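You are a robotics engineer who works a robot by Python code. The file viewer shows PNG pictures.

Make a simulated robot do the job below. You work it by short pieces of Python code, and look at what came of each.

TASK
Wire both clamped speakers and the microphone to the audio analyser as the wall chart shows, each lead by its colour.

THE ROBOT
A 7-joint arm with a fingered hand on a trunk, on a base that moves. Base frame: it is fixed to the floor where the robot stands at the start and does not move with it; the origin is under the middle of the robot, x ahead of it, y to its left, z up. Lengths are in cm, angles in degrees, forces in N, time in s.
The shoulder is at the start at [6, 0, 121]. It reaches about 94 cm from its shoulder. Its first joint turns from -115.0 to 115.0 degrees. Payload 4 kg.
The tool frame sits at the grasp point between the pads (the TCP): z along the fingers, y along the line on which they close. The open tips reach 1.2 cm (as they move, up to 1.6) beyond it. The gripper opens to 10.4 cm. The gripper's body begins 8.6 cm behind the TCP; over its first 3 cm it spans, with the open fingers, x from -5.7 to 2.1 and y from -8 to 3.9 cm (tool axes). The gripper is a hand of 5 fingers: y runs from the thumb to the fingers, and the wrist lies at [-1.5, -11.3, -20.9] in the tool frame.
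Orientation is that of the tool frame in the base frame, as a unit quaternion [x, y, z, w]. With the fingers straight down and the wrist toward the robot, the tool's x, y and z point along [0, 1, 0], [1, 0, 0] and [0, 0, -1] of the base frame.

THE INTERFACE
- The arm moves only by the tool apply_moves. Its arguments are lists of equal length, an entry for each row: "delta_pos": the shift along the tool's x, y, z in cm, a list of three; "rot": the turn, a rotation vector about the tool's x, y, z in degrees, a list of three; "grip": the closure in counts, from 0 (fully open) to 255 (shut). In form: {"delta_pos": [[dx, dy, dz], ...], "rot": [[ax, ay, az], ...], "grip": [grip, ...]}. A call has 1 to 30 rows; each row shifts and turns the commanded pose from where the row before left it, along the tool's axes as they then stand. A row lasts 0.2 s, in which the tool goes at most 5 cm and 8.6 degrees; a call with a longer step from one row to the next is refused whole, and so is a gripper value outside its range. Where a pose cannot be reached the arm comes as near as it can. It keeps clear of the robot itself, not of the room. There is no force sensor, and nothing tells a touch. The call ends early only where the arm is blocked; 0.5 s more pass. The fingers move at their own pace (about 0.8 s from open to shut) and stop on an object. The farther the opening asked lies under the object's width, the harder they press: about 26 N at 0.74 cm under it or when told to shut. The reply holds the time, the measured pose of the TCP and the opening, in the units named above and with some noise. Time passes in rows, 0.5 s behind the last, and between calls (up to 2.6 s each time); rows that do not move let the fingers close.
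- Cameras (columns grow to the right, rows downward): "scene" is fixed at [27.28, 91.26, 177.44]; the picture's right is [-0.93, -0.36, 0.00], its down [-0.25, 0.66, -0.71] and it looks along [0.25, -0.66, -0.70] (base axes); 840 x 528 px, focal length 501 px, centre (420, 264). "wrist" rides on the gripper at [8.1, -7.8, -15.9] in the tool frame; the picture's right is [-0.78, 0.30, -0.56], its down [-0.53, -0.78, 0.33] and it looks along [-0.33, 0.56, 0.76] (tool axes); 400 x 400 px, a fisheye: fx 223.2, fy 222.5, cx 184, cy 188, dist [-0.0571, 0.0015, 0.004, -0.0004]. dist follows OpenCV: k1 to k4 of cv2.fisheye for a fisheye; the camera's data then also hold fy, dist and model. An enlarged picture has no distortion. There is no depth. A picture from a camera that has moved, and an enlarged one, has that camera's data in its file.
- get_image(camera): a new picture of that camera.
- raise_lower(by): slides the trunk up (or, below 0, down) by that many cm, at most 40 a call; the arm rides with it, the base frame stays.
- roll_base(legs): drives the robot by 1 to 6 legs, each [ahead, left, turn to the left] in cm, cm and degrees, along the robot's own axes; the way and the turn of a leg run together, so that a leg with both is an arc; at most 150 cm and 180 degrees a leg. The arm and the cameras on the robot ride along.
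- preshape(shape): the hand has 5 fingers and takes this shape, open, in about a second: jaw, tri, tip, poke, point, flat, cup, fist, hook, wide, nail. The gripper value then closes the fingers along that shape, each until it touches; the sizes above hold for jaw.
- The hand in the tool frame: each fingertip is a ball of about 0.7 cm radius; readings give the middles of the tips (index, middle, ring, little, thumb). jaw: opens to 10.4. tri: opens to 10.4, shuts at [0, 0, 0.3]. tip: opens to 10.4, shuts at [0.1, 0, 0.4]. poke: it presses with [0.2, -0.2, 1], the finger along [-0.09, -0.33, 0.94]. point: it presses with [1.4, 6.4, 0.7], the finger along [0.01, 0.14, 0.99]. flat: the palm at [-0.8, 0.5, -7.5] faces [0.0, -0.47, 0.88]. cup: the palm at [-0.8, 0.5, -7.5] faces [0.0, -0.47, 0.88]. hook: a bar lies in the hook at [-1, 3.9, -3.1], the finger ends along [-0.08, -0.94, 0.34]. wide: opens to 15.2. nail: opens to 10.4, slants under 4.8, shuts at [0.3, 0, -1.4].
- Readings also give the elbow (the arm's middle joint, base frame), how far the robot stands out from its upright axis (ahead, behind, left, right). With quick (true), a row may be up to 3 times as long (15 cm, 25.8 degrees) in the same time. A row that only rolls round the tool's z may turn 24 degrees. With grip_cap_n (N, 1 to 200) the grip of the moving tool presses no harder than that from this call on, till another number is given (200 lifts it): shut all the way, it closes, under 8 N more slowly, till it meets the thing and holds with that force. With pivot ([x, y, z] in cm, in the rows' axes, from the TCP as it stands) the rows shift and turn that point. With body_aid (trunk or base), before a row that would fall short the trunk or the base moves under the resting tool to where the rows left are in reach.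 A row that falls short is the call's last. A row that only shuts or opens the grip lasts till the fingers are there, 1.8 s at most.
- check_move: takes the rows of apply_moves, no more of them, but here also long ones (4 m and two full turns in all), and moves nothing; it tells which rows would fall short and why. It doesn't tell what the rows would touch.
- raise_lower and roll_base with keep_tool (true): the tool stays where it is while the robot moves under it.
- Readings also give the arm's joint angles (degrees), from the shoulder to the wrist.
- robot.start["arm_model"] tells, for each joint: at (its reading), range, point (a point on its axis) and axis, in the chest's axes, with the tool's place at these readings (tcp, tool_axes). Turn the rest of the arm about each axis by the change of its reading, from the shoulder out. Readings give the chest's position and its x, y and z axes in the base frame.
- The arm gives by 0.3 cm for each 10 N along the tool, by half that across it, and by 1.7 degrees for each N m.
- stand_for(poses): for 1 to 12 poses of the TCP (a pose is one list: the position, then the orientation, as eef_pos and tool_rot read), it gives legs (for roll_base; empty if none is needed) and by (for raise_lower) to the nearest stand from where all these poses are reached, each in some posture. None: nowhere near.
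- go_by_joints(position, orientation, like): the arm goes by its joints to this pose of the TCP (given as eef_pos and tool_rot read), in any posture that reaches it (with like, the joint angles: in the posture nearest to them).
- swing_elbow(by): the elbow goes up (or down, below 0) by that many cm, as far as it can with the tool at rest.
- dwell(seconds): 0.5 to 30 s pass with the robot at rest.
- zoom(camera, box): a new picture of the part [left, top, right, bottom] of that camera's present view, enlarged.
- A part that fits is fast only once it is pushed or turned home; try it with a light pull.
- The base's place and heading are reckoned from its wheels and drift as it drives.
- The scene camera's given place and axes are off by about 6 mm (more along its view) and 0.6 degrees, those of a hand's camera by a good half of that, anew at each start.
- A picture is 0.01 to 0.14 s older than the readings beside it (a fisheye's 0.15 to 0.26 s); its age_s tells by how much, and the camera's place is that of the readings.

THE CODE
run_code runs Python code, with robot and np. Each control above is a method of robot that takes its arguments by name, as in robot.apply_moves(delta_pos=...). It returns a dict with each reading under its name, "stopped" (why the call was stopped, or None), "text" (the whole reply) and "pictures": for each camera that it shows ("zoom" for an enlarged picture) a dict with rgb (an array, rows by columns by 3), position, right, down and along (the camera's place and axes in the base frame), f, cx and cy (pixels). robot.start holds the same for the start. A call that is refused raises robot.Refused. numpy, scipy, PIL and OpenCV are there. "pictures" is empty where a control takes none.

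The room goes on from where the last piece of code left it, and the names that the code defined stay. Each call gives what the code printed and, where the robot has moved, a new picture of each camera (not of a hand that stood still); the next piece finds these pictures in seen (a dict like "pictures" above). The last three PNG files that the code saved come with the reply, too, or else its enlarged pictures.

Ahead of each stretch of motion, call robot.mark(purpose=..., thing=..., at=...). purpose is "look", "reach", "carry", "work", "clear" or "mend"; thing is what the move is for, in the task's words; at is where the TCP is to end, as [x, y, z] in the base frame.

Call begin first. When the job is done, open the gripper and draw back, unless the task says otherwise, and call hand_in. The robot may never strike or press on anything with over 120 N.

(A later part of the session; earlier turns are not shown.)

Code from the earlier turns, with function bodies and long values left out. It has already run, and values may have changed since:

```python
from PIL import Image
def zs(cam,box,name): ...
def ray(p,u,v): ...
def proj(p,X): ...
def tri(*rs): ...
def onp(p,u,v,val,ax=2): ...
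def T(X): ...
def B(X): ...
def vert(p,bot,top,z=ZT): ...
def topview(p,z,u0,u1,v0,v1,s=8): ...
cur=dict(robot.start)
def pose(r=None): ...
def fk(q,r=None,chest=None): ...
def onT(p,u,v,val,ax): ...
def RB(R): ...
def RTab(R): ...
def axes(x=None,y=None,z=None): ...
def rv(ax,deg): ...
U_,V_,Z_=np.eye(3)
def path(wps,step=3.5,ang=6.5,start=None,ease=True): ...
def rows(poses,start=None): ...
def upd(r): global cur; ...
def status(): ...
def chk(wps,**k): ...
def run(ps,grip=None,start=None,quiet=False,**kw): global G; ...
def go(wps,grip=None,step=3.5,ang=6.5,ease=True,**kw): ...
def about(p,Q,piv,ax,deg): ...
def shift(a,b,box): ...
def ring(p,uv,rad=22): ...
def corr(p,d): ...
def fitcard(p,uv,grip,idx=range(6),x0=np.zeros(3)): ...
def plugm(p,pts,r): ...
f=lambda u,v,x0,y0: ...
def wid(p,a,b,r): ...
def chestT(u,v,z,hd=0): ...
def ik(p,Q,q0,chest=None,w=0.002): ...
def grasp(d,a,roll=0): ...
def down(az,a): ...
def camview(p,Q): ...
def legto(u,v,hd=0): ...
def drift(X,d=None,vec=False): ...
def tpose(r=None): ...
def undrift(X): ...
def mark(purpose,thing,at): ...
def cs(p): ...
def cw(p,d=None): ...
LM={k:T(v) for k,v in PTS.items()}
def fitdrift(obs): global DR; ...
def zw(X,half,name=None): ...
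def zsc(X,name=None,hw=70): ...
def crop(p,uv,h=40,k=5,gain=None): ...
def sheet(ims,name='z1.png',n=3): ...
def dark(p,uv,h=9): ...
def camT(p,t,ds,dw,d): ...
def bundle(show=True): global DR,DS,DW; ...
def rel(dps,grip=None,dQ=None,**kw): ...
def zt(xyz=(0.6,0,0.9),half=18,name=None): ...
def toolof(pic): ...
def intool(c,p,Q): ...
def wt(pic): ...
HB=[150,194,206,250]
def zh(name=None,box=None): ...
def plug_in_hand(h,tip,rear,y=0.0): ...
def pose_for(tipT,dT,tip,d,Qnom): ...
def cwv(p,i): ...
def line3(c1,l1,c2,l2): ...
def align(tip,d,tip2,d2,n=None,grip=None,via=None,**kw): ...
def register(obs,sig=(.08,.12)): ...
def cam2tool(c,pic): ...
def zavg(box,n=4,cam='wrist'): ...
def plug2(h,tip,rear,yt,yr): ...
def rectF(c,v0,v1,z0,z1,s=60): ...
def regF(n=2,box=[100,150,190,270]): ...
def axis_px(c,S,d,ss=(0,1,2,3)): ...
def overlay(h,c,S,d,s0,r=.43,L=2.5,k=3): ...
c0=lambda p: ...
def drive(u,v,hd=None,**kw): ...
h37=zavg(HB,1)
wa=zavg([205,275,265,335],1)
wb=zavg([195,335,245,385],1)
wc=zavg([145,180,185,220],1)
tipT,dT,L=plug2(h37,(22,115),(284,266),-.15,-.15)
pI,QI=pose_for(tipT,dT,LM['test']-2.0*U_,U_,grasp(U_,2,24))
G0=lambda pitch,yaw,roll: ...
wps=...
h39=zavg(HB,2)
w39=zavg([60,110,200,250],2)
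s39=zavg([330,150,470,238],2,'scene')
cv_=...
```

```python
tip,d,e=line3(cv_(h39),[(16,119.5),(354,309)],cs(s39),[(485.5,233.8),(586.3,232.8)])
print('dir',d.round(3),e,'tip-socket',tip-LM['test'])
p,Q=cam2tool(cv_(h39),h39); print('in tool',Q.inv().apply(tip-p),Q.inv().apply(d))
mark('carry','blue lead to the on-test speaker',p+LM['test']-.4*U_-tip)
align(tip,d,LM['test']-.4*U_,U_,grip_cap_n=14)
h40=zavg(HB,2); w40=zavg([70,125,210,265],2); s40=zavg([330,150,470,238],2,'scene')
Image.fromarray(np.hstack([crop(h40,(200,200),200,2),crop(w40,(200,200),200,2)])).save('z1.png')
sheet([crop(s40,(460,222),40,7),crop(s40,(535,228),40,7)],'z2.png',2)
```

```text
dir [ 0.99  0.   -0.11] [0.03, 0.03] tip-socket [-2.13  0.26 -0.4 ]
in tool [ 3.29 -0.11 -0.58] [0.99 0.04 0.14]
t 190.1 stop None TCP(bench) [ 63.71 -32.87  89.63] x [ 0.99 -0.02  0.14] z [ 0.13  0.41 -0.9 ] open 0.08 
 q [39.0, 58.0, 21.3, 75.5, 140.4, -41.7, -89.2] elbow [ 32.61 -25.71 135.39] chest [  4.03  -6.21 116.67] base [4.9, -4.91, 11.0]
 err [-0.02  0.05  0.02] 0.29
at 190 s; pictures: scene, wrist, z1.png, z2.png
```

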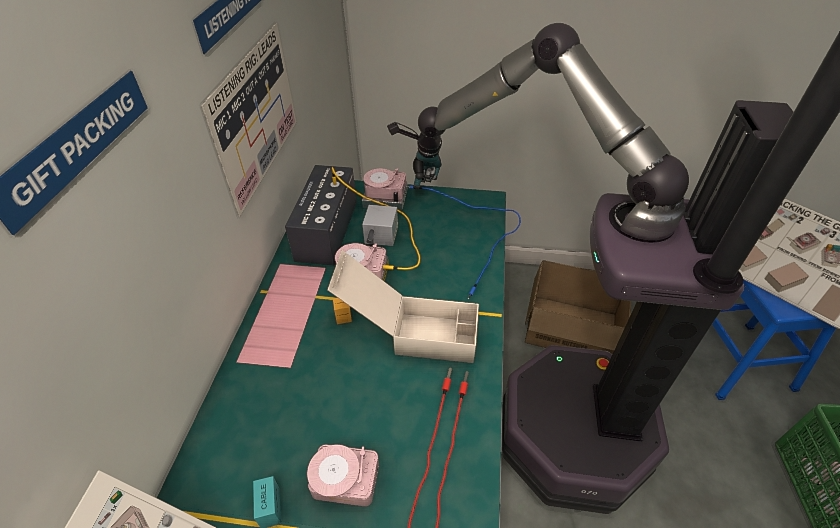

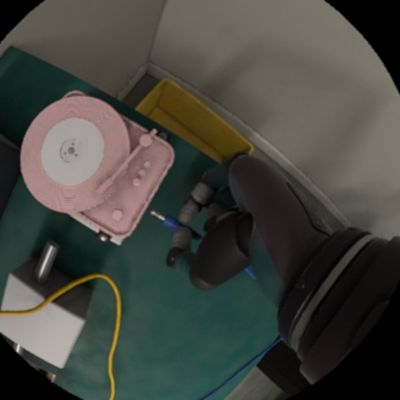

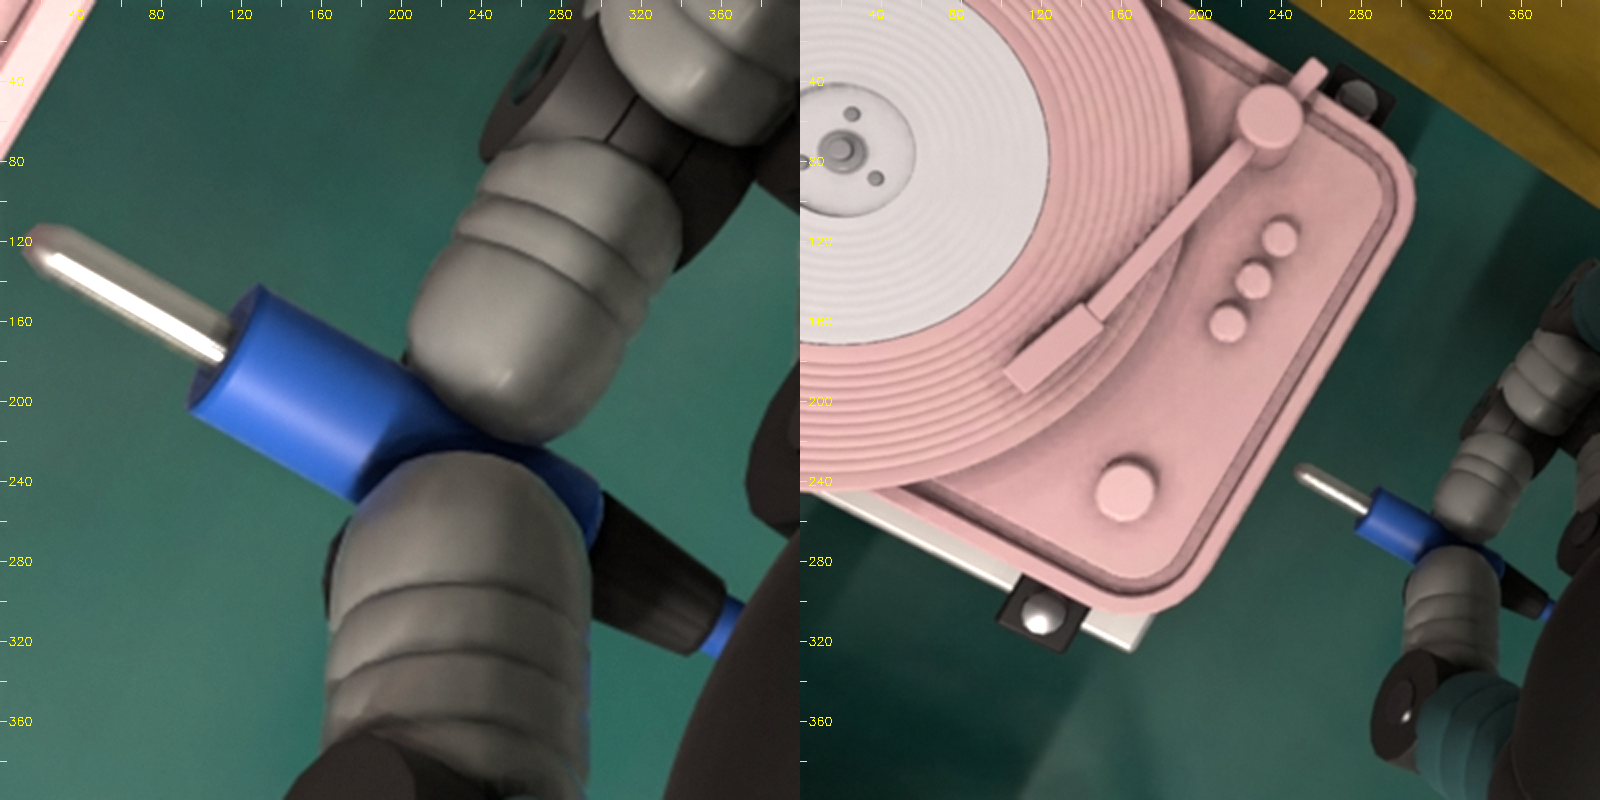

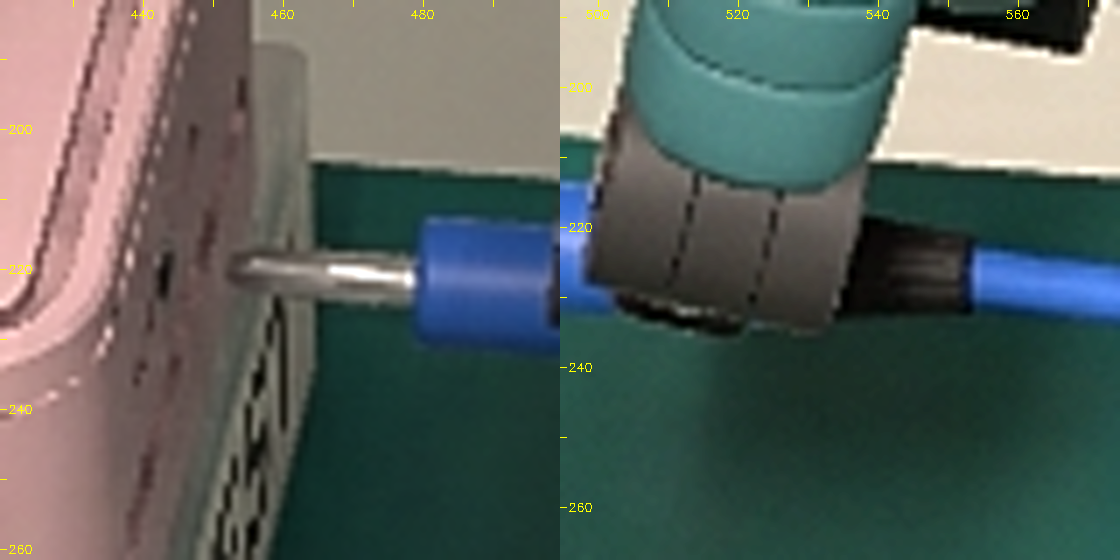

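```python
cv_=register([(w40,'tB',(161.8,245.5),.7),(w40,'tb1',(213.7,161.5),.7),(w40,'tb2',(226.8,140),.7),(w40,'tb3',(239.7,118.7),.7)],sig=(.25,.2))
tip,d,e=line3(cv_(h40),[(16,119.5),(354,309)],cs(s40),[(452,220),(553.5,226.8)])
off=tip-LM['test']; print('dir',d.round(3),e,'tip-socket',off)
if np.abs(off[1:]).max()<.2:
    mark('work','blue lead into the on-test speaker',tpose()[0]+[1.9,0,0])
    rel([[.1,-off[1],-off[2]],[.25,0,0],[.25,0,0],[.3,0,0],[.35,0,0]])
    h41=zavg(HB,2); s41=zavg([330,150,470,238],2,'scene'); print(cur['fingertips'])
    Image.fromarray(np.hstack([crop(h41,(200,200),200,2),crop(s41,(480,222),50,8)])).save('z1.png')
```

```text
reg [ 0.08  0.28  0.11 -0.04  0.02 -0.06] res [ 0.4  0.  -0.3  0.3  0.   0.1 -0.2 -0.3]
dir [ 1.    0.01 -0.01] [0.04, 0.04] tip-socket [-0.49  0.1   0.15]
t 191.5 stop None TCP(bench) [ 64.92 -33.02  89.5 ] x [ 0.99 -0.02  0.14] z [ 0.13  0.41 -0.9 ] open 0.07 
 q [38.3, 59.8, 21.7, 72.3, 140.4, -43.2, -89.6] elbow [ 33.   -25.8  134.28] chest [  4.03  -6.01 116.65] base [4.89, -4.91, 11.0]
 err [-0.04 -0.04  0.02] 0.11
[[0.37, 0.67, -1.29], [-0.9, -0.14, -5.95], [-2.56, -0.45, -6.57], [-3.7, -0.64, -7.08], [0.02, -1.1, -1.44]]
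at 192 s; pictures: scene, wrist, z1.png
```

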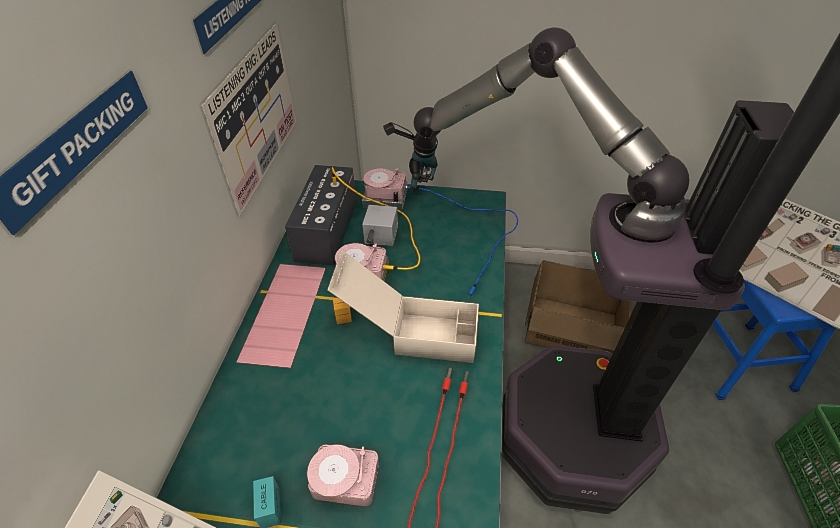

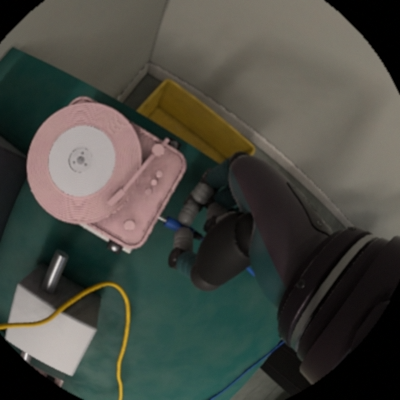

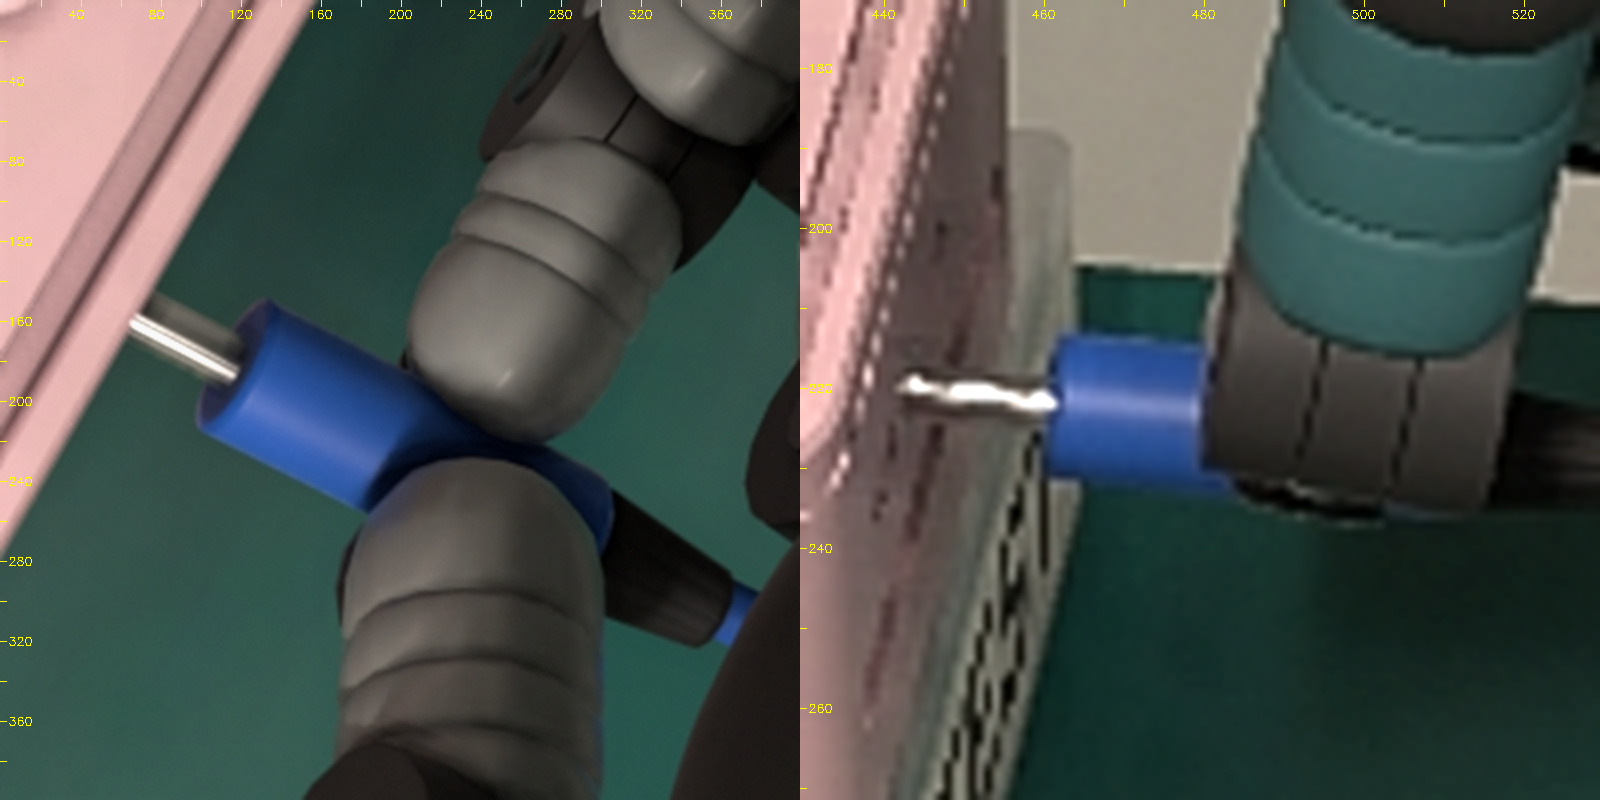

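```python
rel([[.25,0,0],[.25,0,0],[.2,0,0]],grip_cap_n=18)
h42=zavg(HB,2); s42=zavg([330,150,470,238],2,'scene'); print(cur['fingertips'])
Image.fromarray(np.hstack([crop(h42,(200,200),200,2),crop(s42,(480,222),50,8)])).save('z1.png')
```

```text
t 192.7 stop None TCP(bench) [ 65.12 -33.07  89.4 ] x [ 0.99 -0.02  0.14] z [ 0.14  0.41 -0.9 ] open 0.1 
 q [37.7, 60.3, 21.5, 71.6, 140.1, -43.3, -89.0] elbow [ 33.52 -25.21 133.99] chest [  3.96  -6.07 116.75] base [4.89, -4.91, 11.0]
 err [-0.5  -0.05 -0.1 ] 0.4
[[0.33, 0.59, -1.31], [-0.9, -0.14, -5.95], [-2.56, -0.45, -6.57], [-3.7, -0.64, -7.08], [0.02, -1.1, -1.44]]
at 193 s; pictures: scene, wrist, z1.png
```

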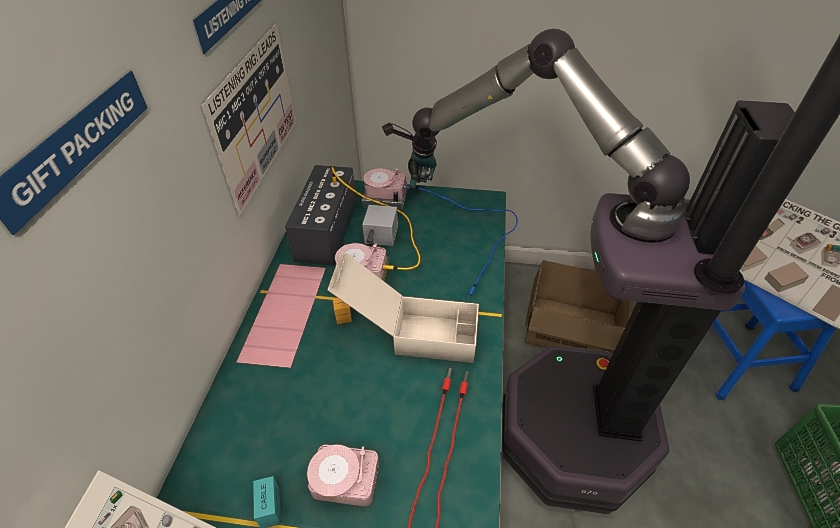

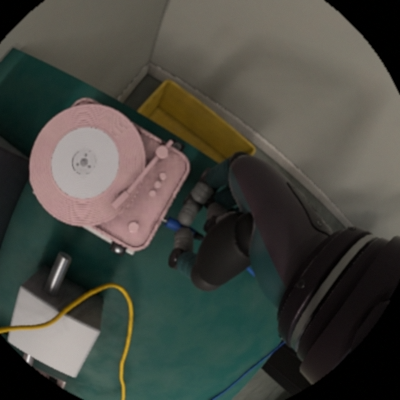

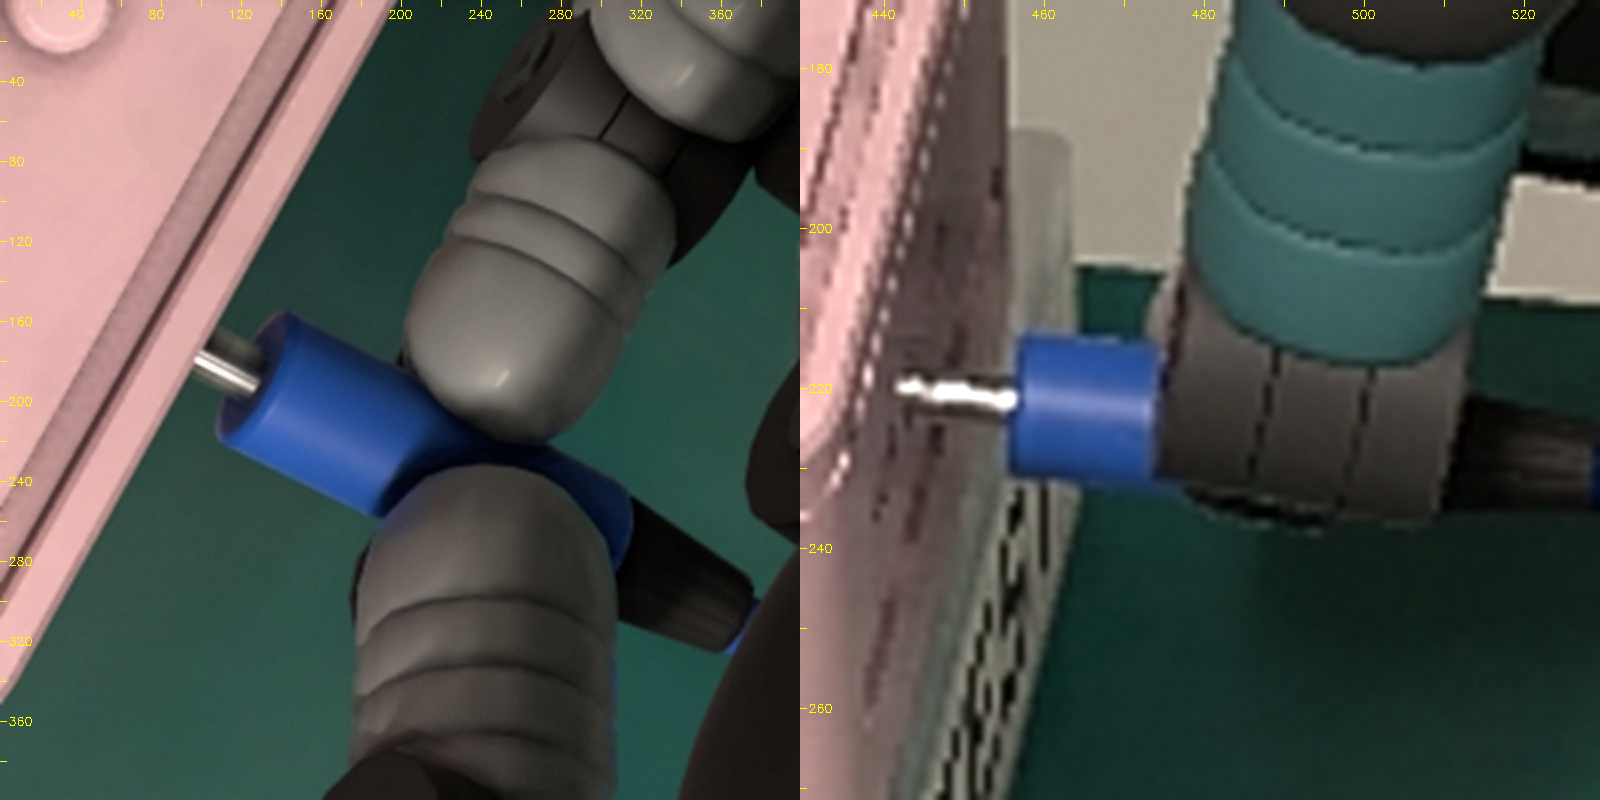

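```python
rel([[.25,0,.03],[.25,0,.03]],grip_cap_n=22)
h43=zavg(HB,2); s43=zavg([330,150,470,238],2,'scene'); print(cur['fingertips'])
Image.fromarray(np.hstack([crop(h43,(200,200),200,2),crop(s43,(480,222),50,8)])).save('z1.png')
```

```text
t 193.5 stop None TCP(bench) [ 65.35 -33.09  89.48] x [ 0.99 -0.02  0.14] z [ 0.14  0.41 -0.9 ] open 0.09 
 q [37.6, 60.7, 21.6, 70.6, 140.1, -43.9, -89.2] elbow [ 33.49 -25.83 133.73] chest [  3.92  -6.01 116.8 ] base [4.88, -4.91, 11.0]
 err [-0.27 -0.03  0.02] 0.0
[[0.33, 0.59, -1.31], [-0.9, -0.14, -5.95], [-2.56, -0.45, -6.57], [-3.7, -0.64, -7.08], [-0.13, -1.09, -1.5]]
at 194 s; pictures: scene, wrist, z1.png
```

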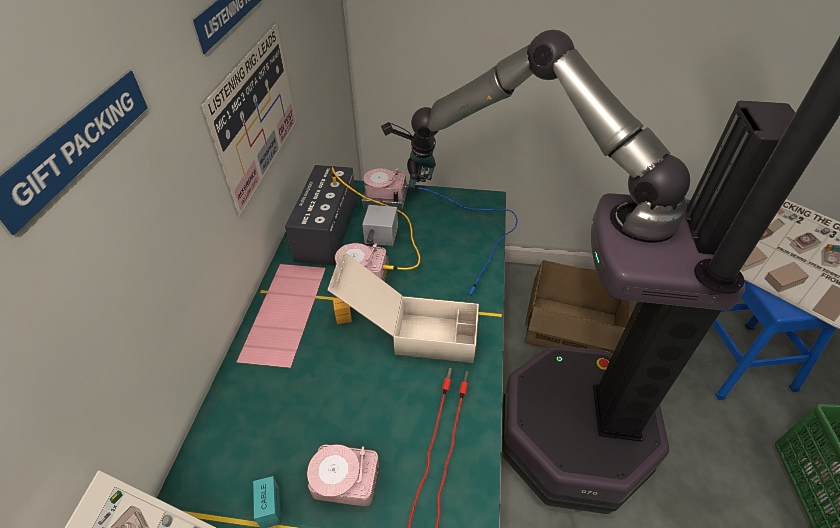

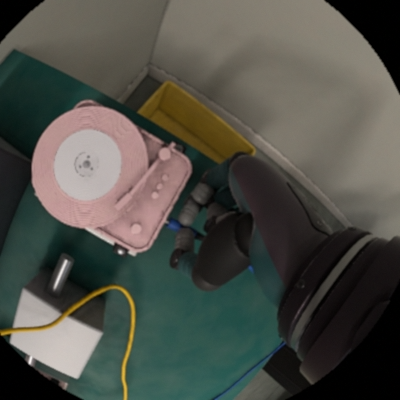

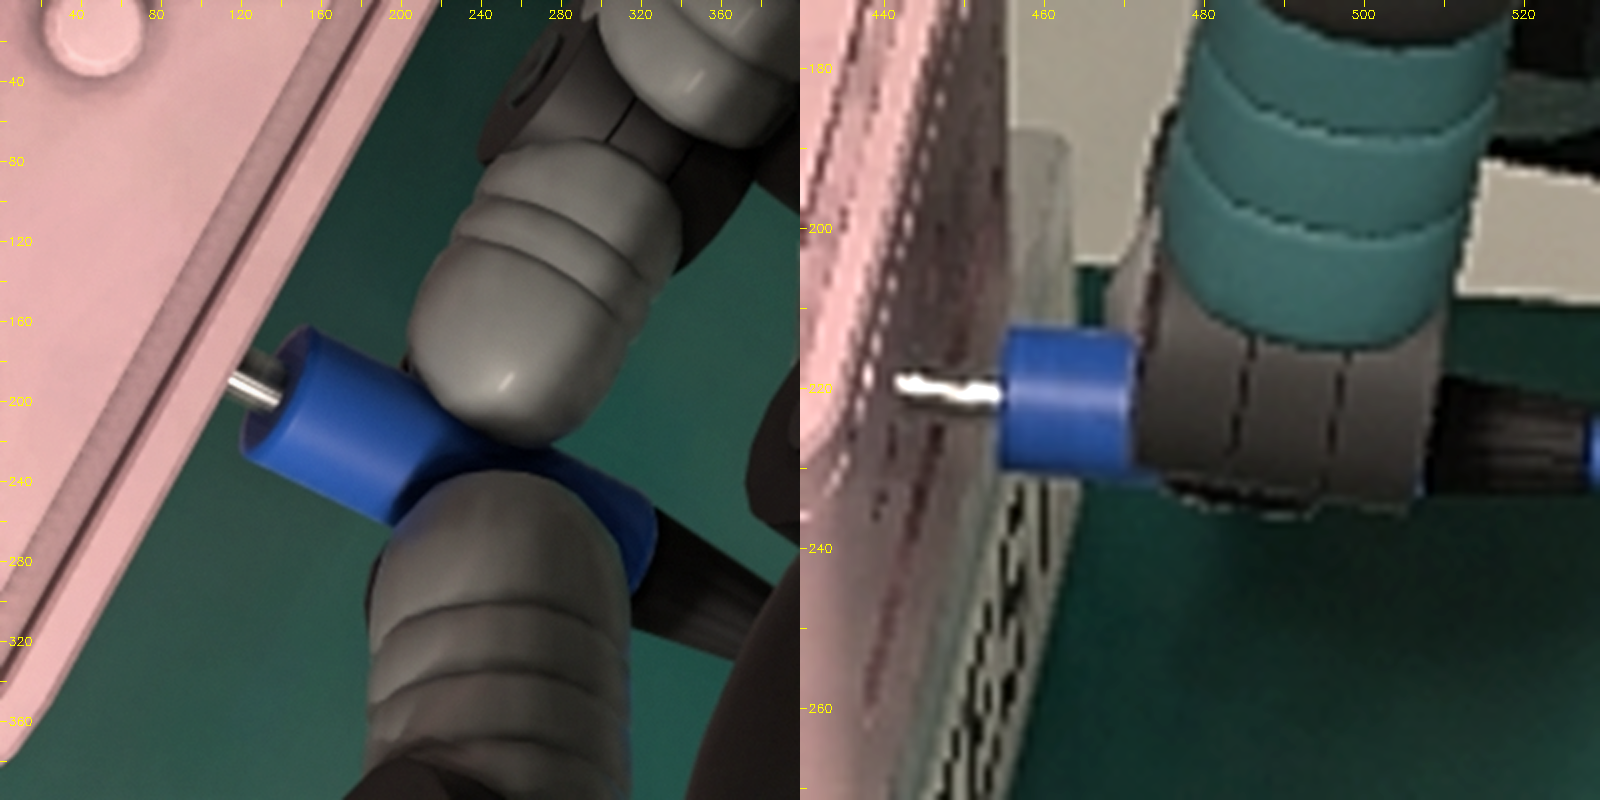

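```python
p,Q=tpose(); zp=Q.apply([0,0,1]); zp[0]=0; zp/=np.linalg.norm(zp)
mark('work','blue lead into the on-test speaker: grip with the pads',p+.5*zp+[-.5,0,0])
rel([[-.5,0,0],[0,0,0],.25*zp+[-.3,0,0],.25*zp+[-.3,0,0]],grip=[255,220,220,220],quiet=True)
h44=zavg(HB,2); s44=zavg([330,150,470,238],2,'scene')
rel([[0,0,0]],grip=255,grip_cap_n=24)
h45=zavg(HB,2); s45=zavg([330,150,470,238],2,'scene'); w45=zavg([70,125,210,265],2); print(cur['fingertips'])
Image.fromarray(np.vstack([np.hstack([crop(h,(200,200),200,1.5),crop(s,(490,222),60,5)]) for h,s in((h44,s44),(h45,s45))])).save('z1.png')
Image.fromarray(crop(w45,(200,200),200,2)).save('z2.png')
```

```text
t 196.9 stop None TCP(bench) [ 64.97 -32.88  89.02] x [ 0.99 -0.03  0.14] z [ 0.14  0.41 -0.9 ] open 0.27 
 q [37.9, 60.1, 21.5, 72.6, 139.5, -42.3, -88.3] elbow [ 33.29 -25.68 134.19] chest [  4.2   -6.19 116.83] base [4.9, -4.91, 11.0]
 err [-0.01  0.   -0.02] 0.28
[[0.43, 0.6, -1.34], [-0.76, -0.47, -5.5], [-2.56, -0.65, -6.16], [-3.61, -0.8, -6.87], [0.26, -1.11, -1.6]]
at 197 s; pictures: scene, wrist, z1.png, z2.png
```

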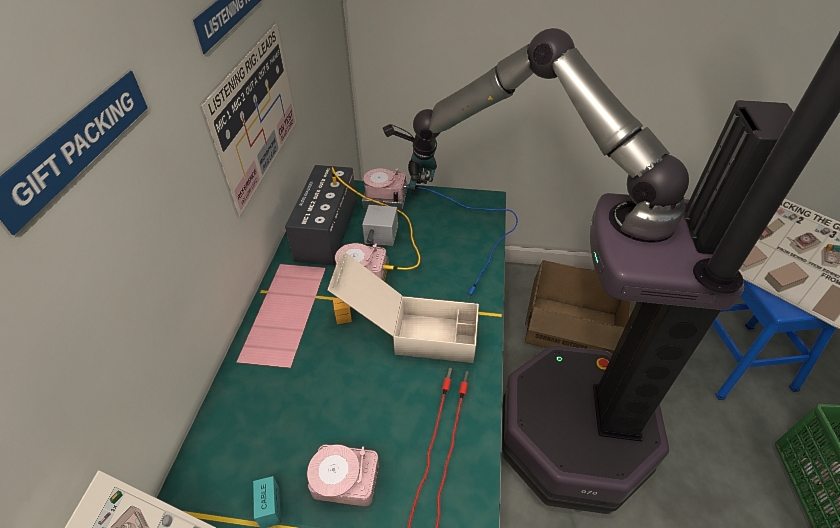

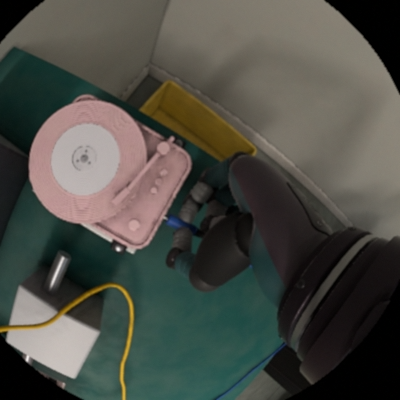

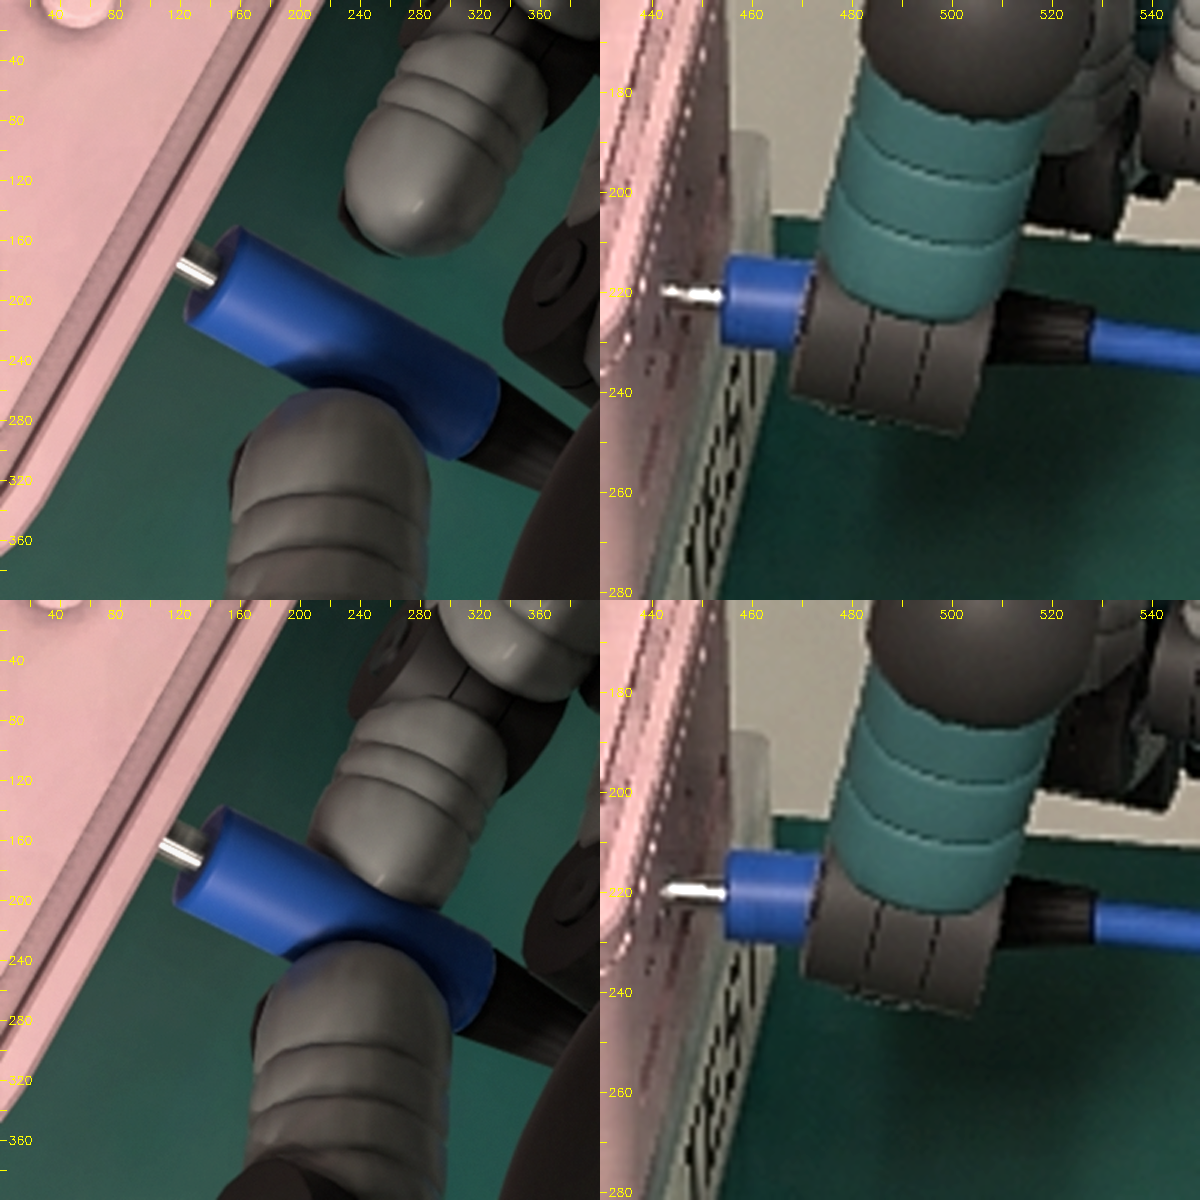

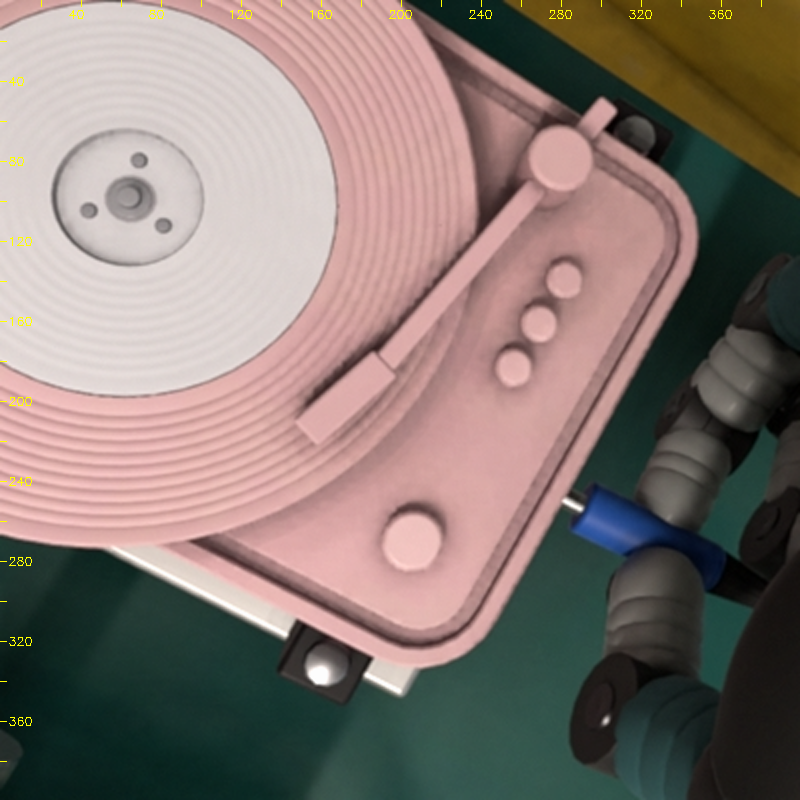

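```python
cv_=register([(w45,'tB',(205.5,270.3),.7),(w45,'tb1',(256.3,183.7),.7),(w45,'tb2',(269,161.5),.7),(w45,'tb3',(281.5,139.5),.7)],sig=(.25,.2))
sh,d,e=line3(cv_(h45),[(133,171.5),(314,260.5)],cs(s45),[(455.5,220.7),(528.5,226)])
pin=sh-1.6*d; off=pin-LM['test']; print('shoulder',sh-LM['test'],'dir',d.round(3),e,'pinch',off)
cor=np.clip(-off[1:],-.15,.15)
mark('work','blue lead into the on-test speaker',tpose()[0]+[.7,0,0])
rel([[.1,cor[0],cor[1]],[.3,0,0],[.3,0,0],[.25,0,0],[.2,0,0]],grip_cap_n=26)
h46=zavg(HB,2); s46=zavg([330,150,470,238],2,'scene'); print(cur['fingertips'])
Image.fromarray(np.hstack([crop(h46,(200,200),200,2),crop(s46,(480,222),50,8)])).save('z1.png')
```

```text
reg [-0.02  0.14  0.   -0.02 -0.   -0.01] res [ 0.1 -0.  -0.3  0.2  0.1  0.1  0.1 -0.2]
shoulder [-0.6  -0.04  0.01] dir [1.   0.06 0.03] [0.0, 0.0] pinch [-2.19 -0.12 -0.04]
t 198.3 stop None TCP(bench) [ 65.4  -32.85  88.9 ] x [ 0.99 -0.03  0.14] z [ 0.14  0.41 -0.9 ] open 0.28 
 q [37.3, 61.1, 21.7, 70.8, 139.5, -43.6, -88.2] elbow [ 33.71 -25.21 133.73] chest [  3.9   -6.11 116.72] base [4.87, -4.92, 11.0]
 err [-0.72 -0.09 -0.16] 0.44
[[0.43, 0.6, -1.34], [-0.82, -0.29, -5.84], [-2.52, -0.48, -6.54], [-3.74, -0.63, -7.01], [0.21, -1.07, -1.72]]
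at 198 s; pictures: scene, wrist, z1.png
```

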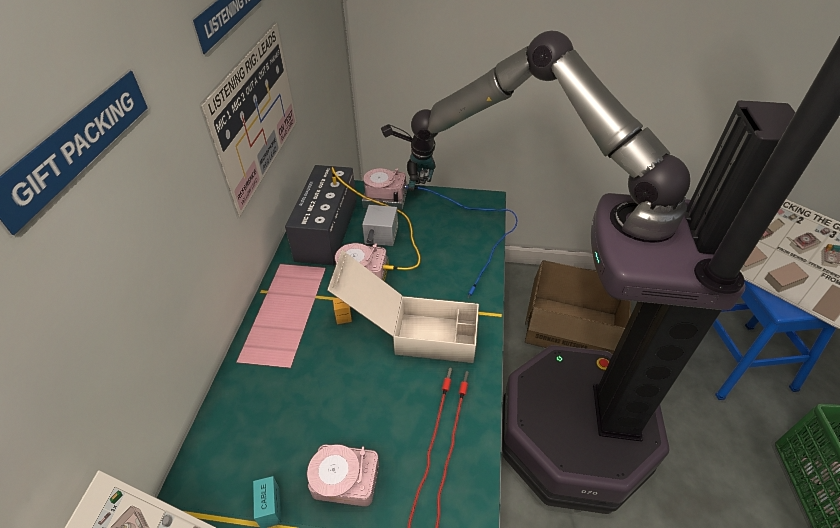

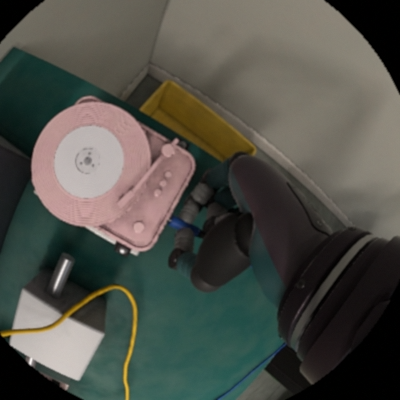

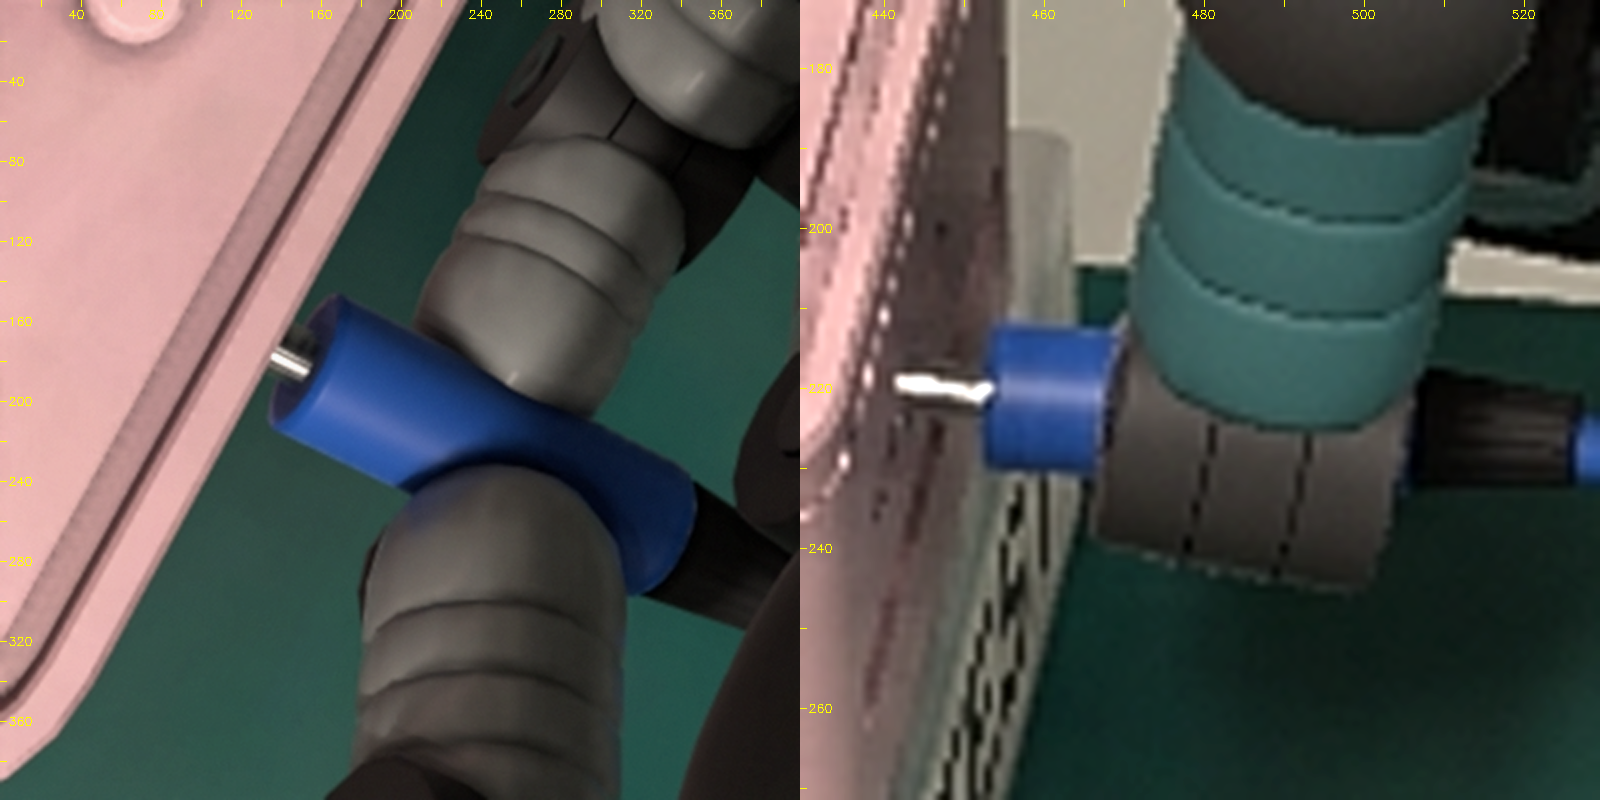

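```python
rel([[0,.1,0],[.05,.1,-.03],[0,0,0]])
h47=zavg(HB,2); s47=zavg([330,150,470,238],2,'scene'); print(cur['fingertips'])
Image.fromarray(np.hstack([crop(h47,(200,200),200,2),crop(s47,(480,222),50,8)])).save('z1.png')
```

```text
t 199.0 stop None TCP(bench) [ 65.42 -32.77  89.03] x [ 0.99 -0.03  0.14] z [ 0.14  0.41 -0.9 ] open 0.28 
 q [37.3, 61.1, 21.7, 70.8, 139.4, -43.5, -88.0] elbow [ 33.92 -25.58 133.37] chest [  3.94  -6.12 116.72] base [4.89, -4.91, 11.0]
 err [-0.02 -0.12  0.16] 0.0
[[0.43, 0.6, -1.34], [-0.82, -0.29, -5.84], [-2.52, -0.48, -6.54], [-3.74, -0.63, -7.01], [0.21, -1.07, -1.72]]
at 199 s; pictures: scene, wrist, z1.png
```

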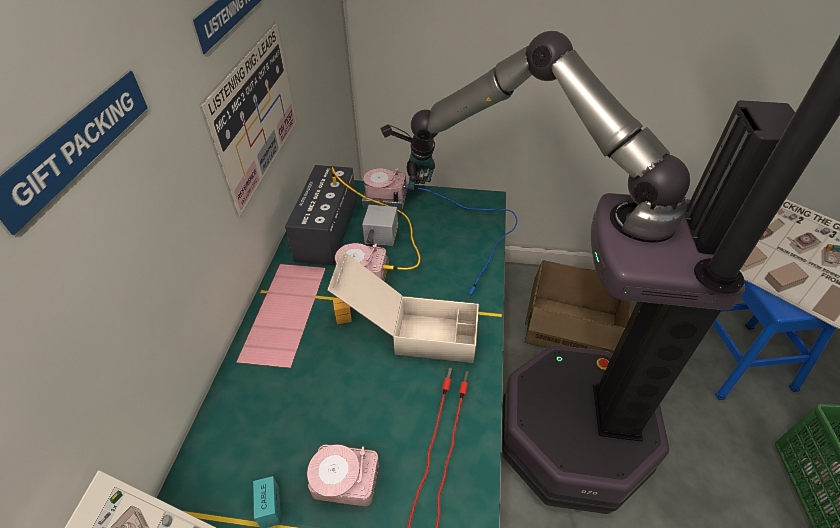

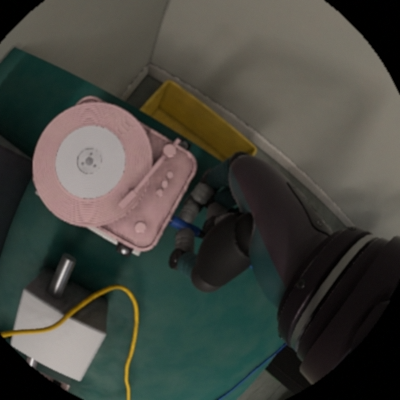

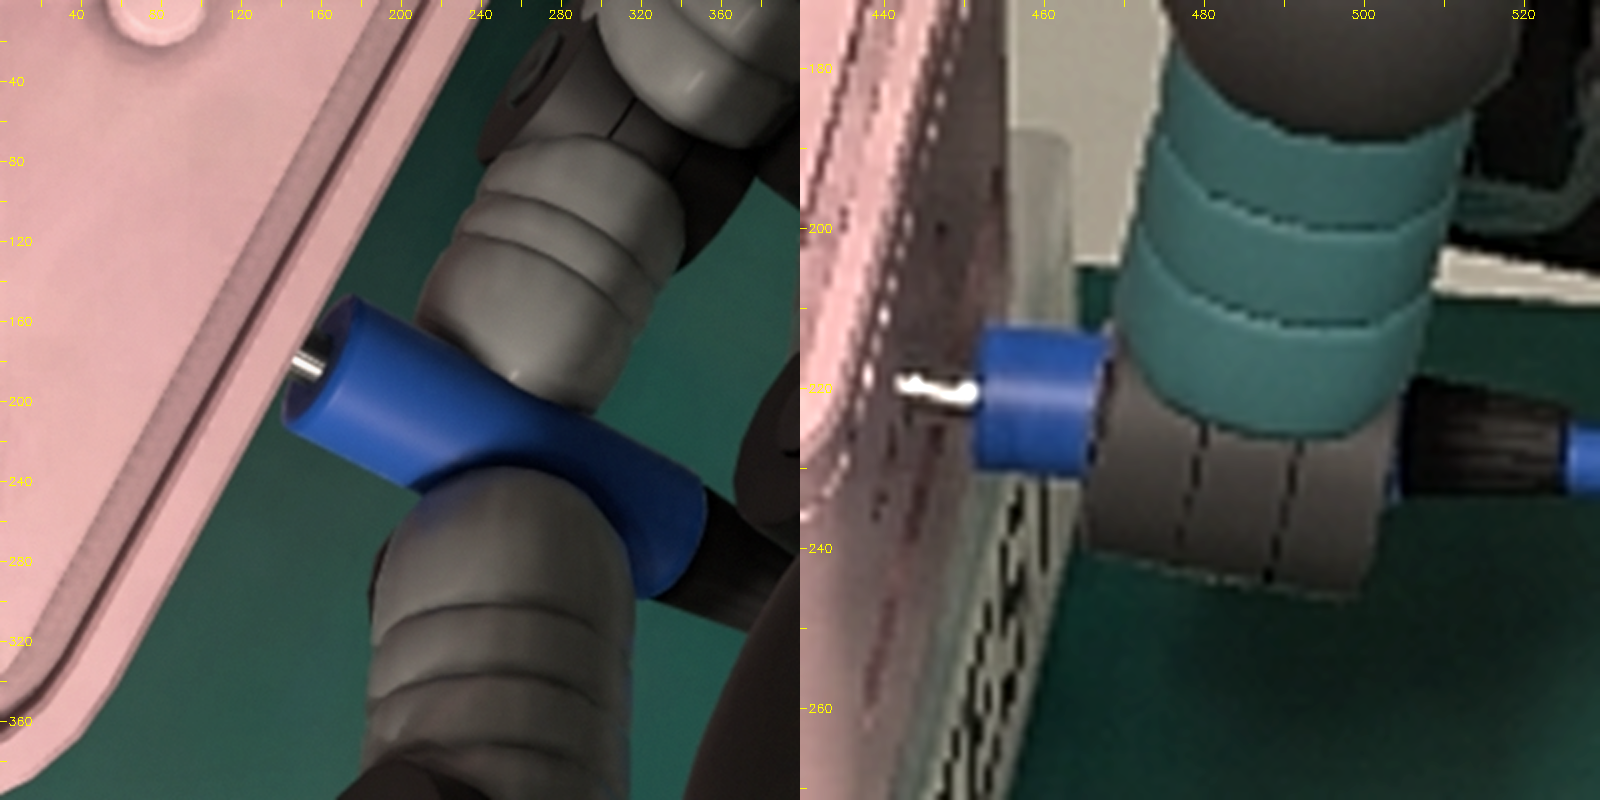

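```python
mark('work','blue lead into the on-test speaker: push on its rear edge',tpose()[0]+[-1.5,0,0])
rel([[-.65,-.2,0],[0,0,0],[-.7,0,0]-.05*zp,[-.75,0,0]-.05*zp],grip=[255,222,222,222],quiet=True)
h48=zavg(HB,2); s48=zavg([330,150,470,238],2,'scene')
rel([[0,0,0]],grip=255,grip_cap_n=15)
h49=zavg(HB,2); s49=zavg([330,150,470,238],2,'scene'); print(cur['fingertips'])
Image.fromarray(np.vstack([np.hstack([crop(h,(200,200),200,1.5),crop(s,(490,222),60,5)]) for h,s in((h48,s48),(h49,s49))])).save('z1.png')
```

```text
t 202.4 stop None TCP(bench) [ 64.12 -32.69  89.28] x [ 0.99 -0.02  0.14] z [ 0.14  0.41 -0.9 ] open 0.47 
 q [38.7, 58.9, 21.8, 75.0, 138.7, -41.4, -87.5] elbow [ 32.73 -25.38 134.54] chest [  4.23  -6.01 116.73] base [4.9, -4.91, 11.0]
 err [-0.11 -0.02  0.06] 0.0
[[0.43, 0.69, -1.4], [-0.89, -0.4, -5.41], [-2.49, -0.65, -6.13], [-3.62, -0.76, -6.8], [0.16, -0.98, -1.56]]
at 202 s; pictures: scene, wrist, z1.png
```

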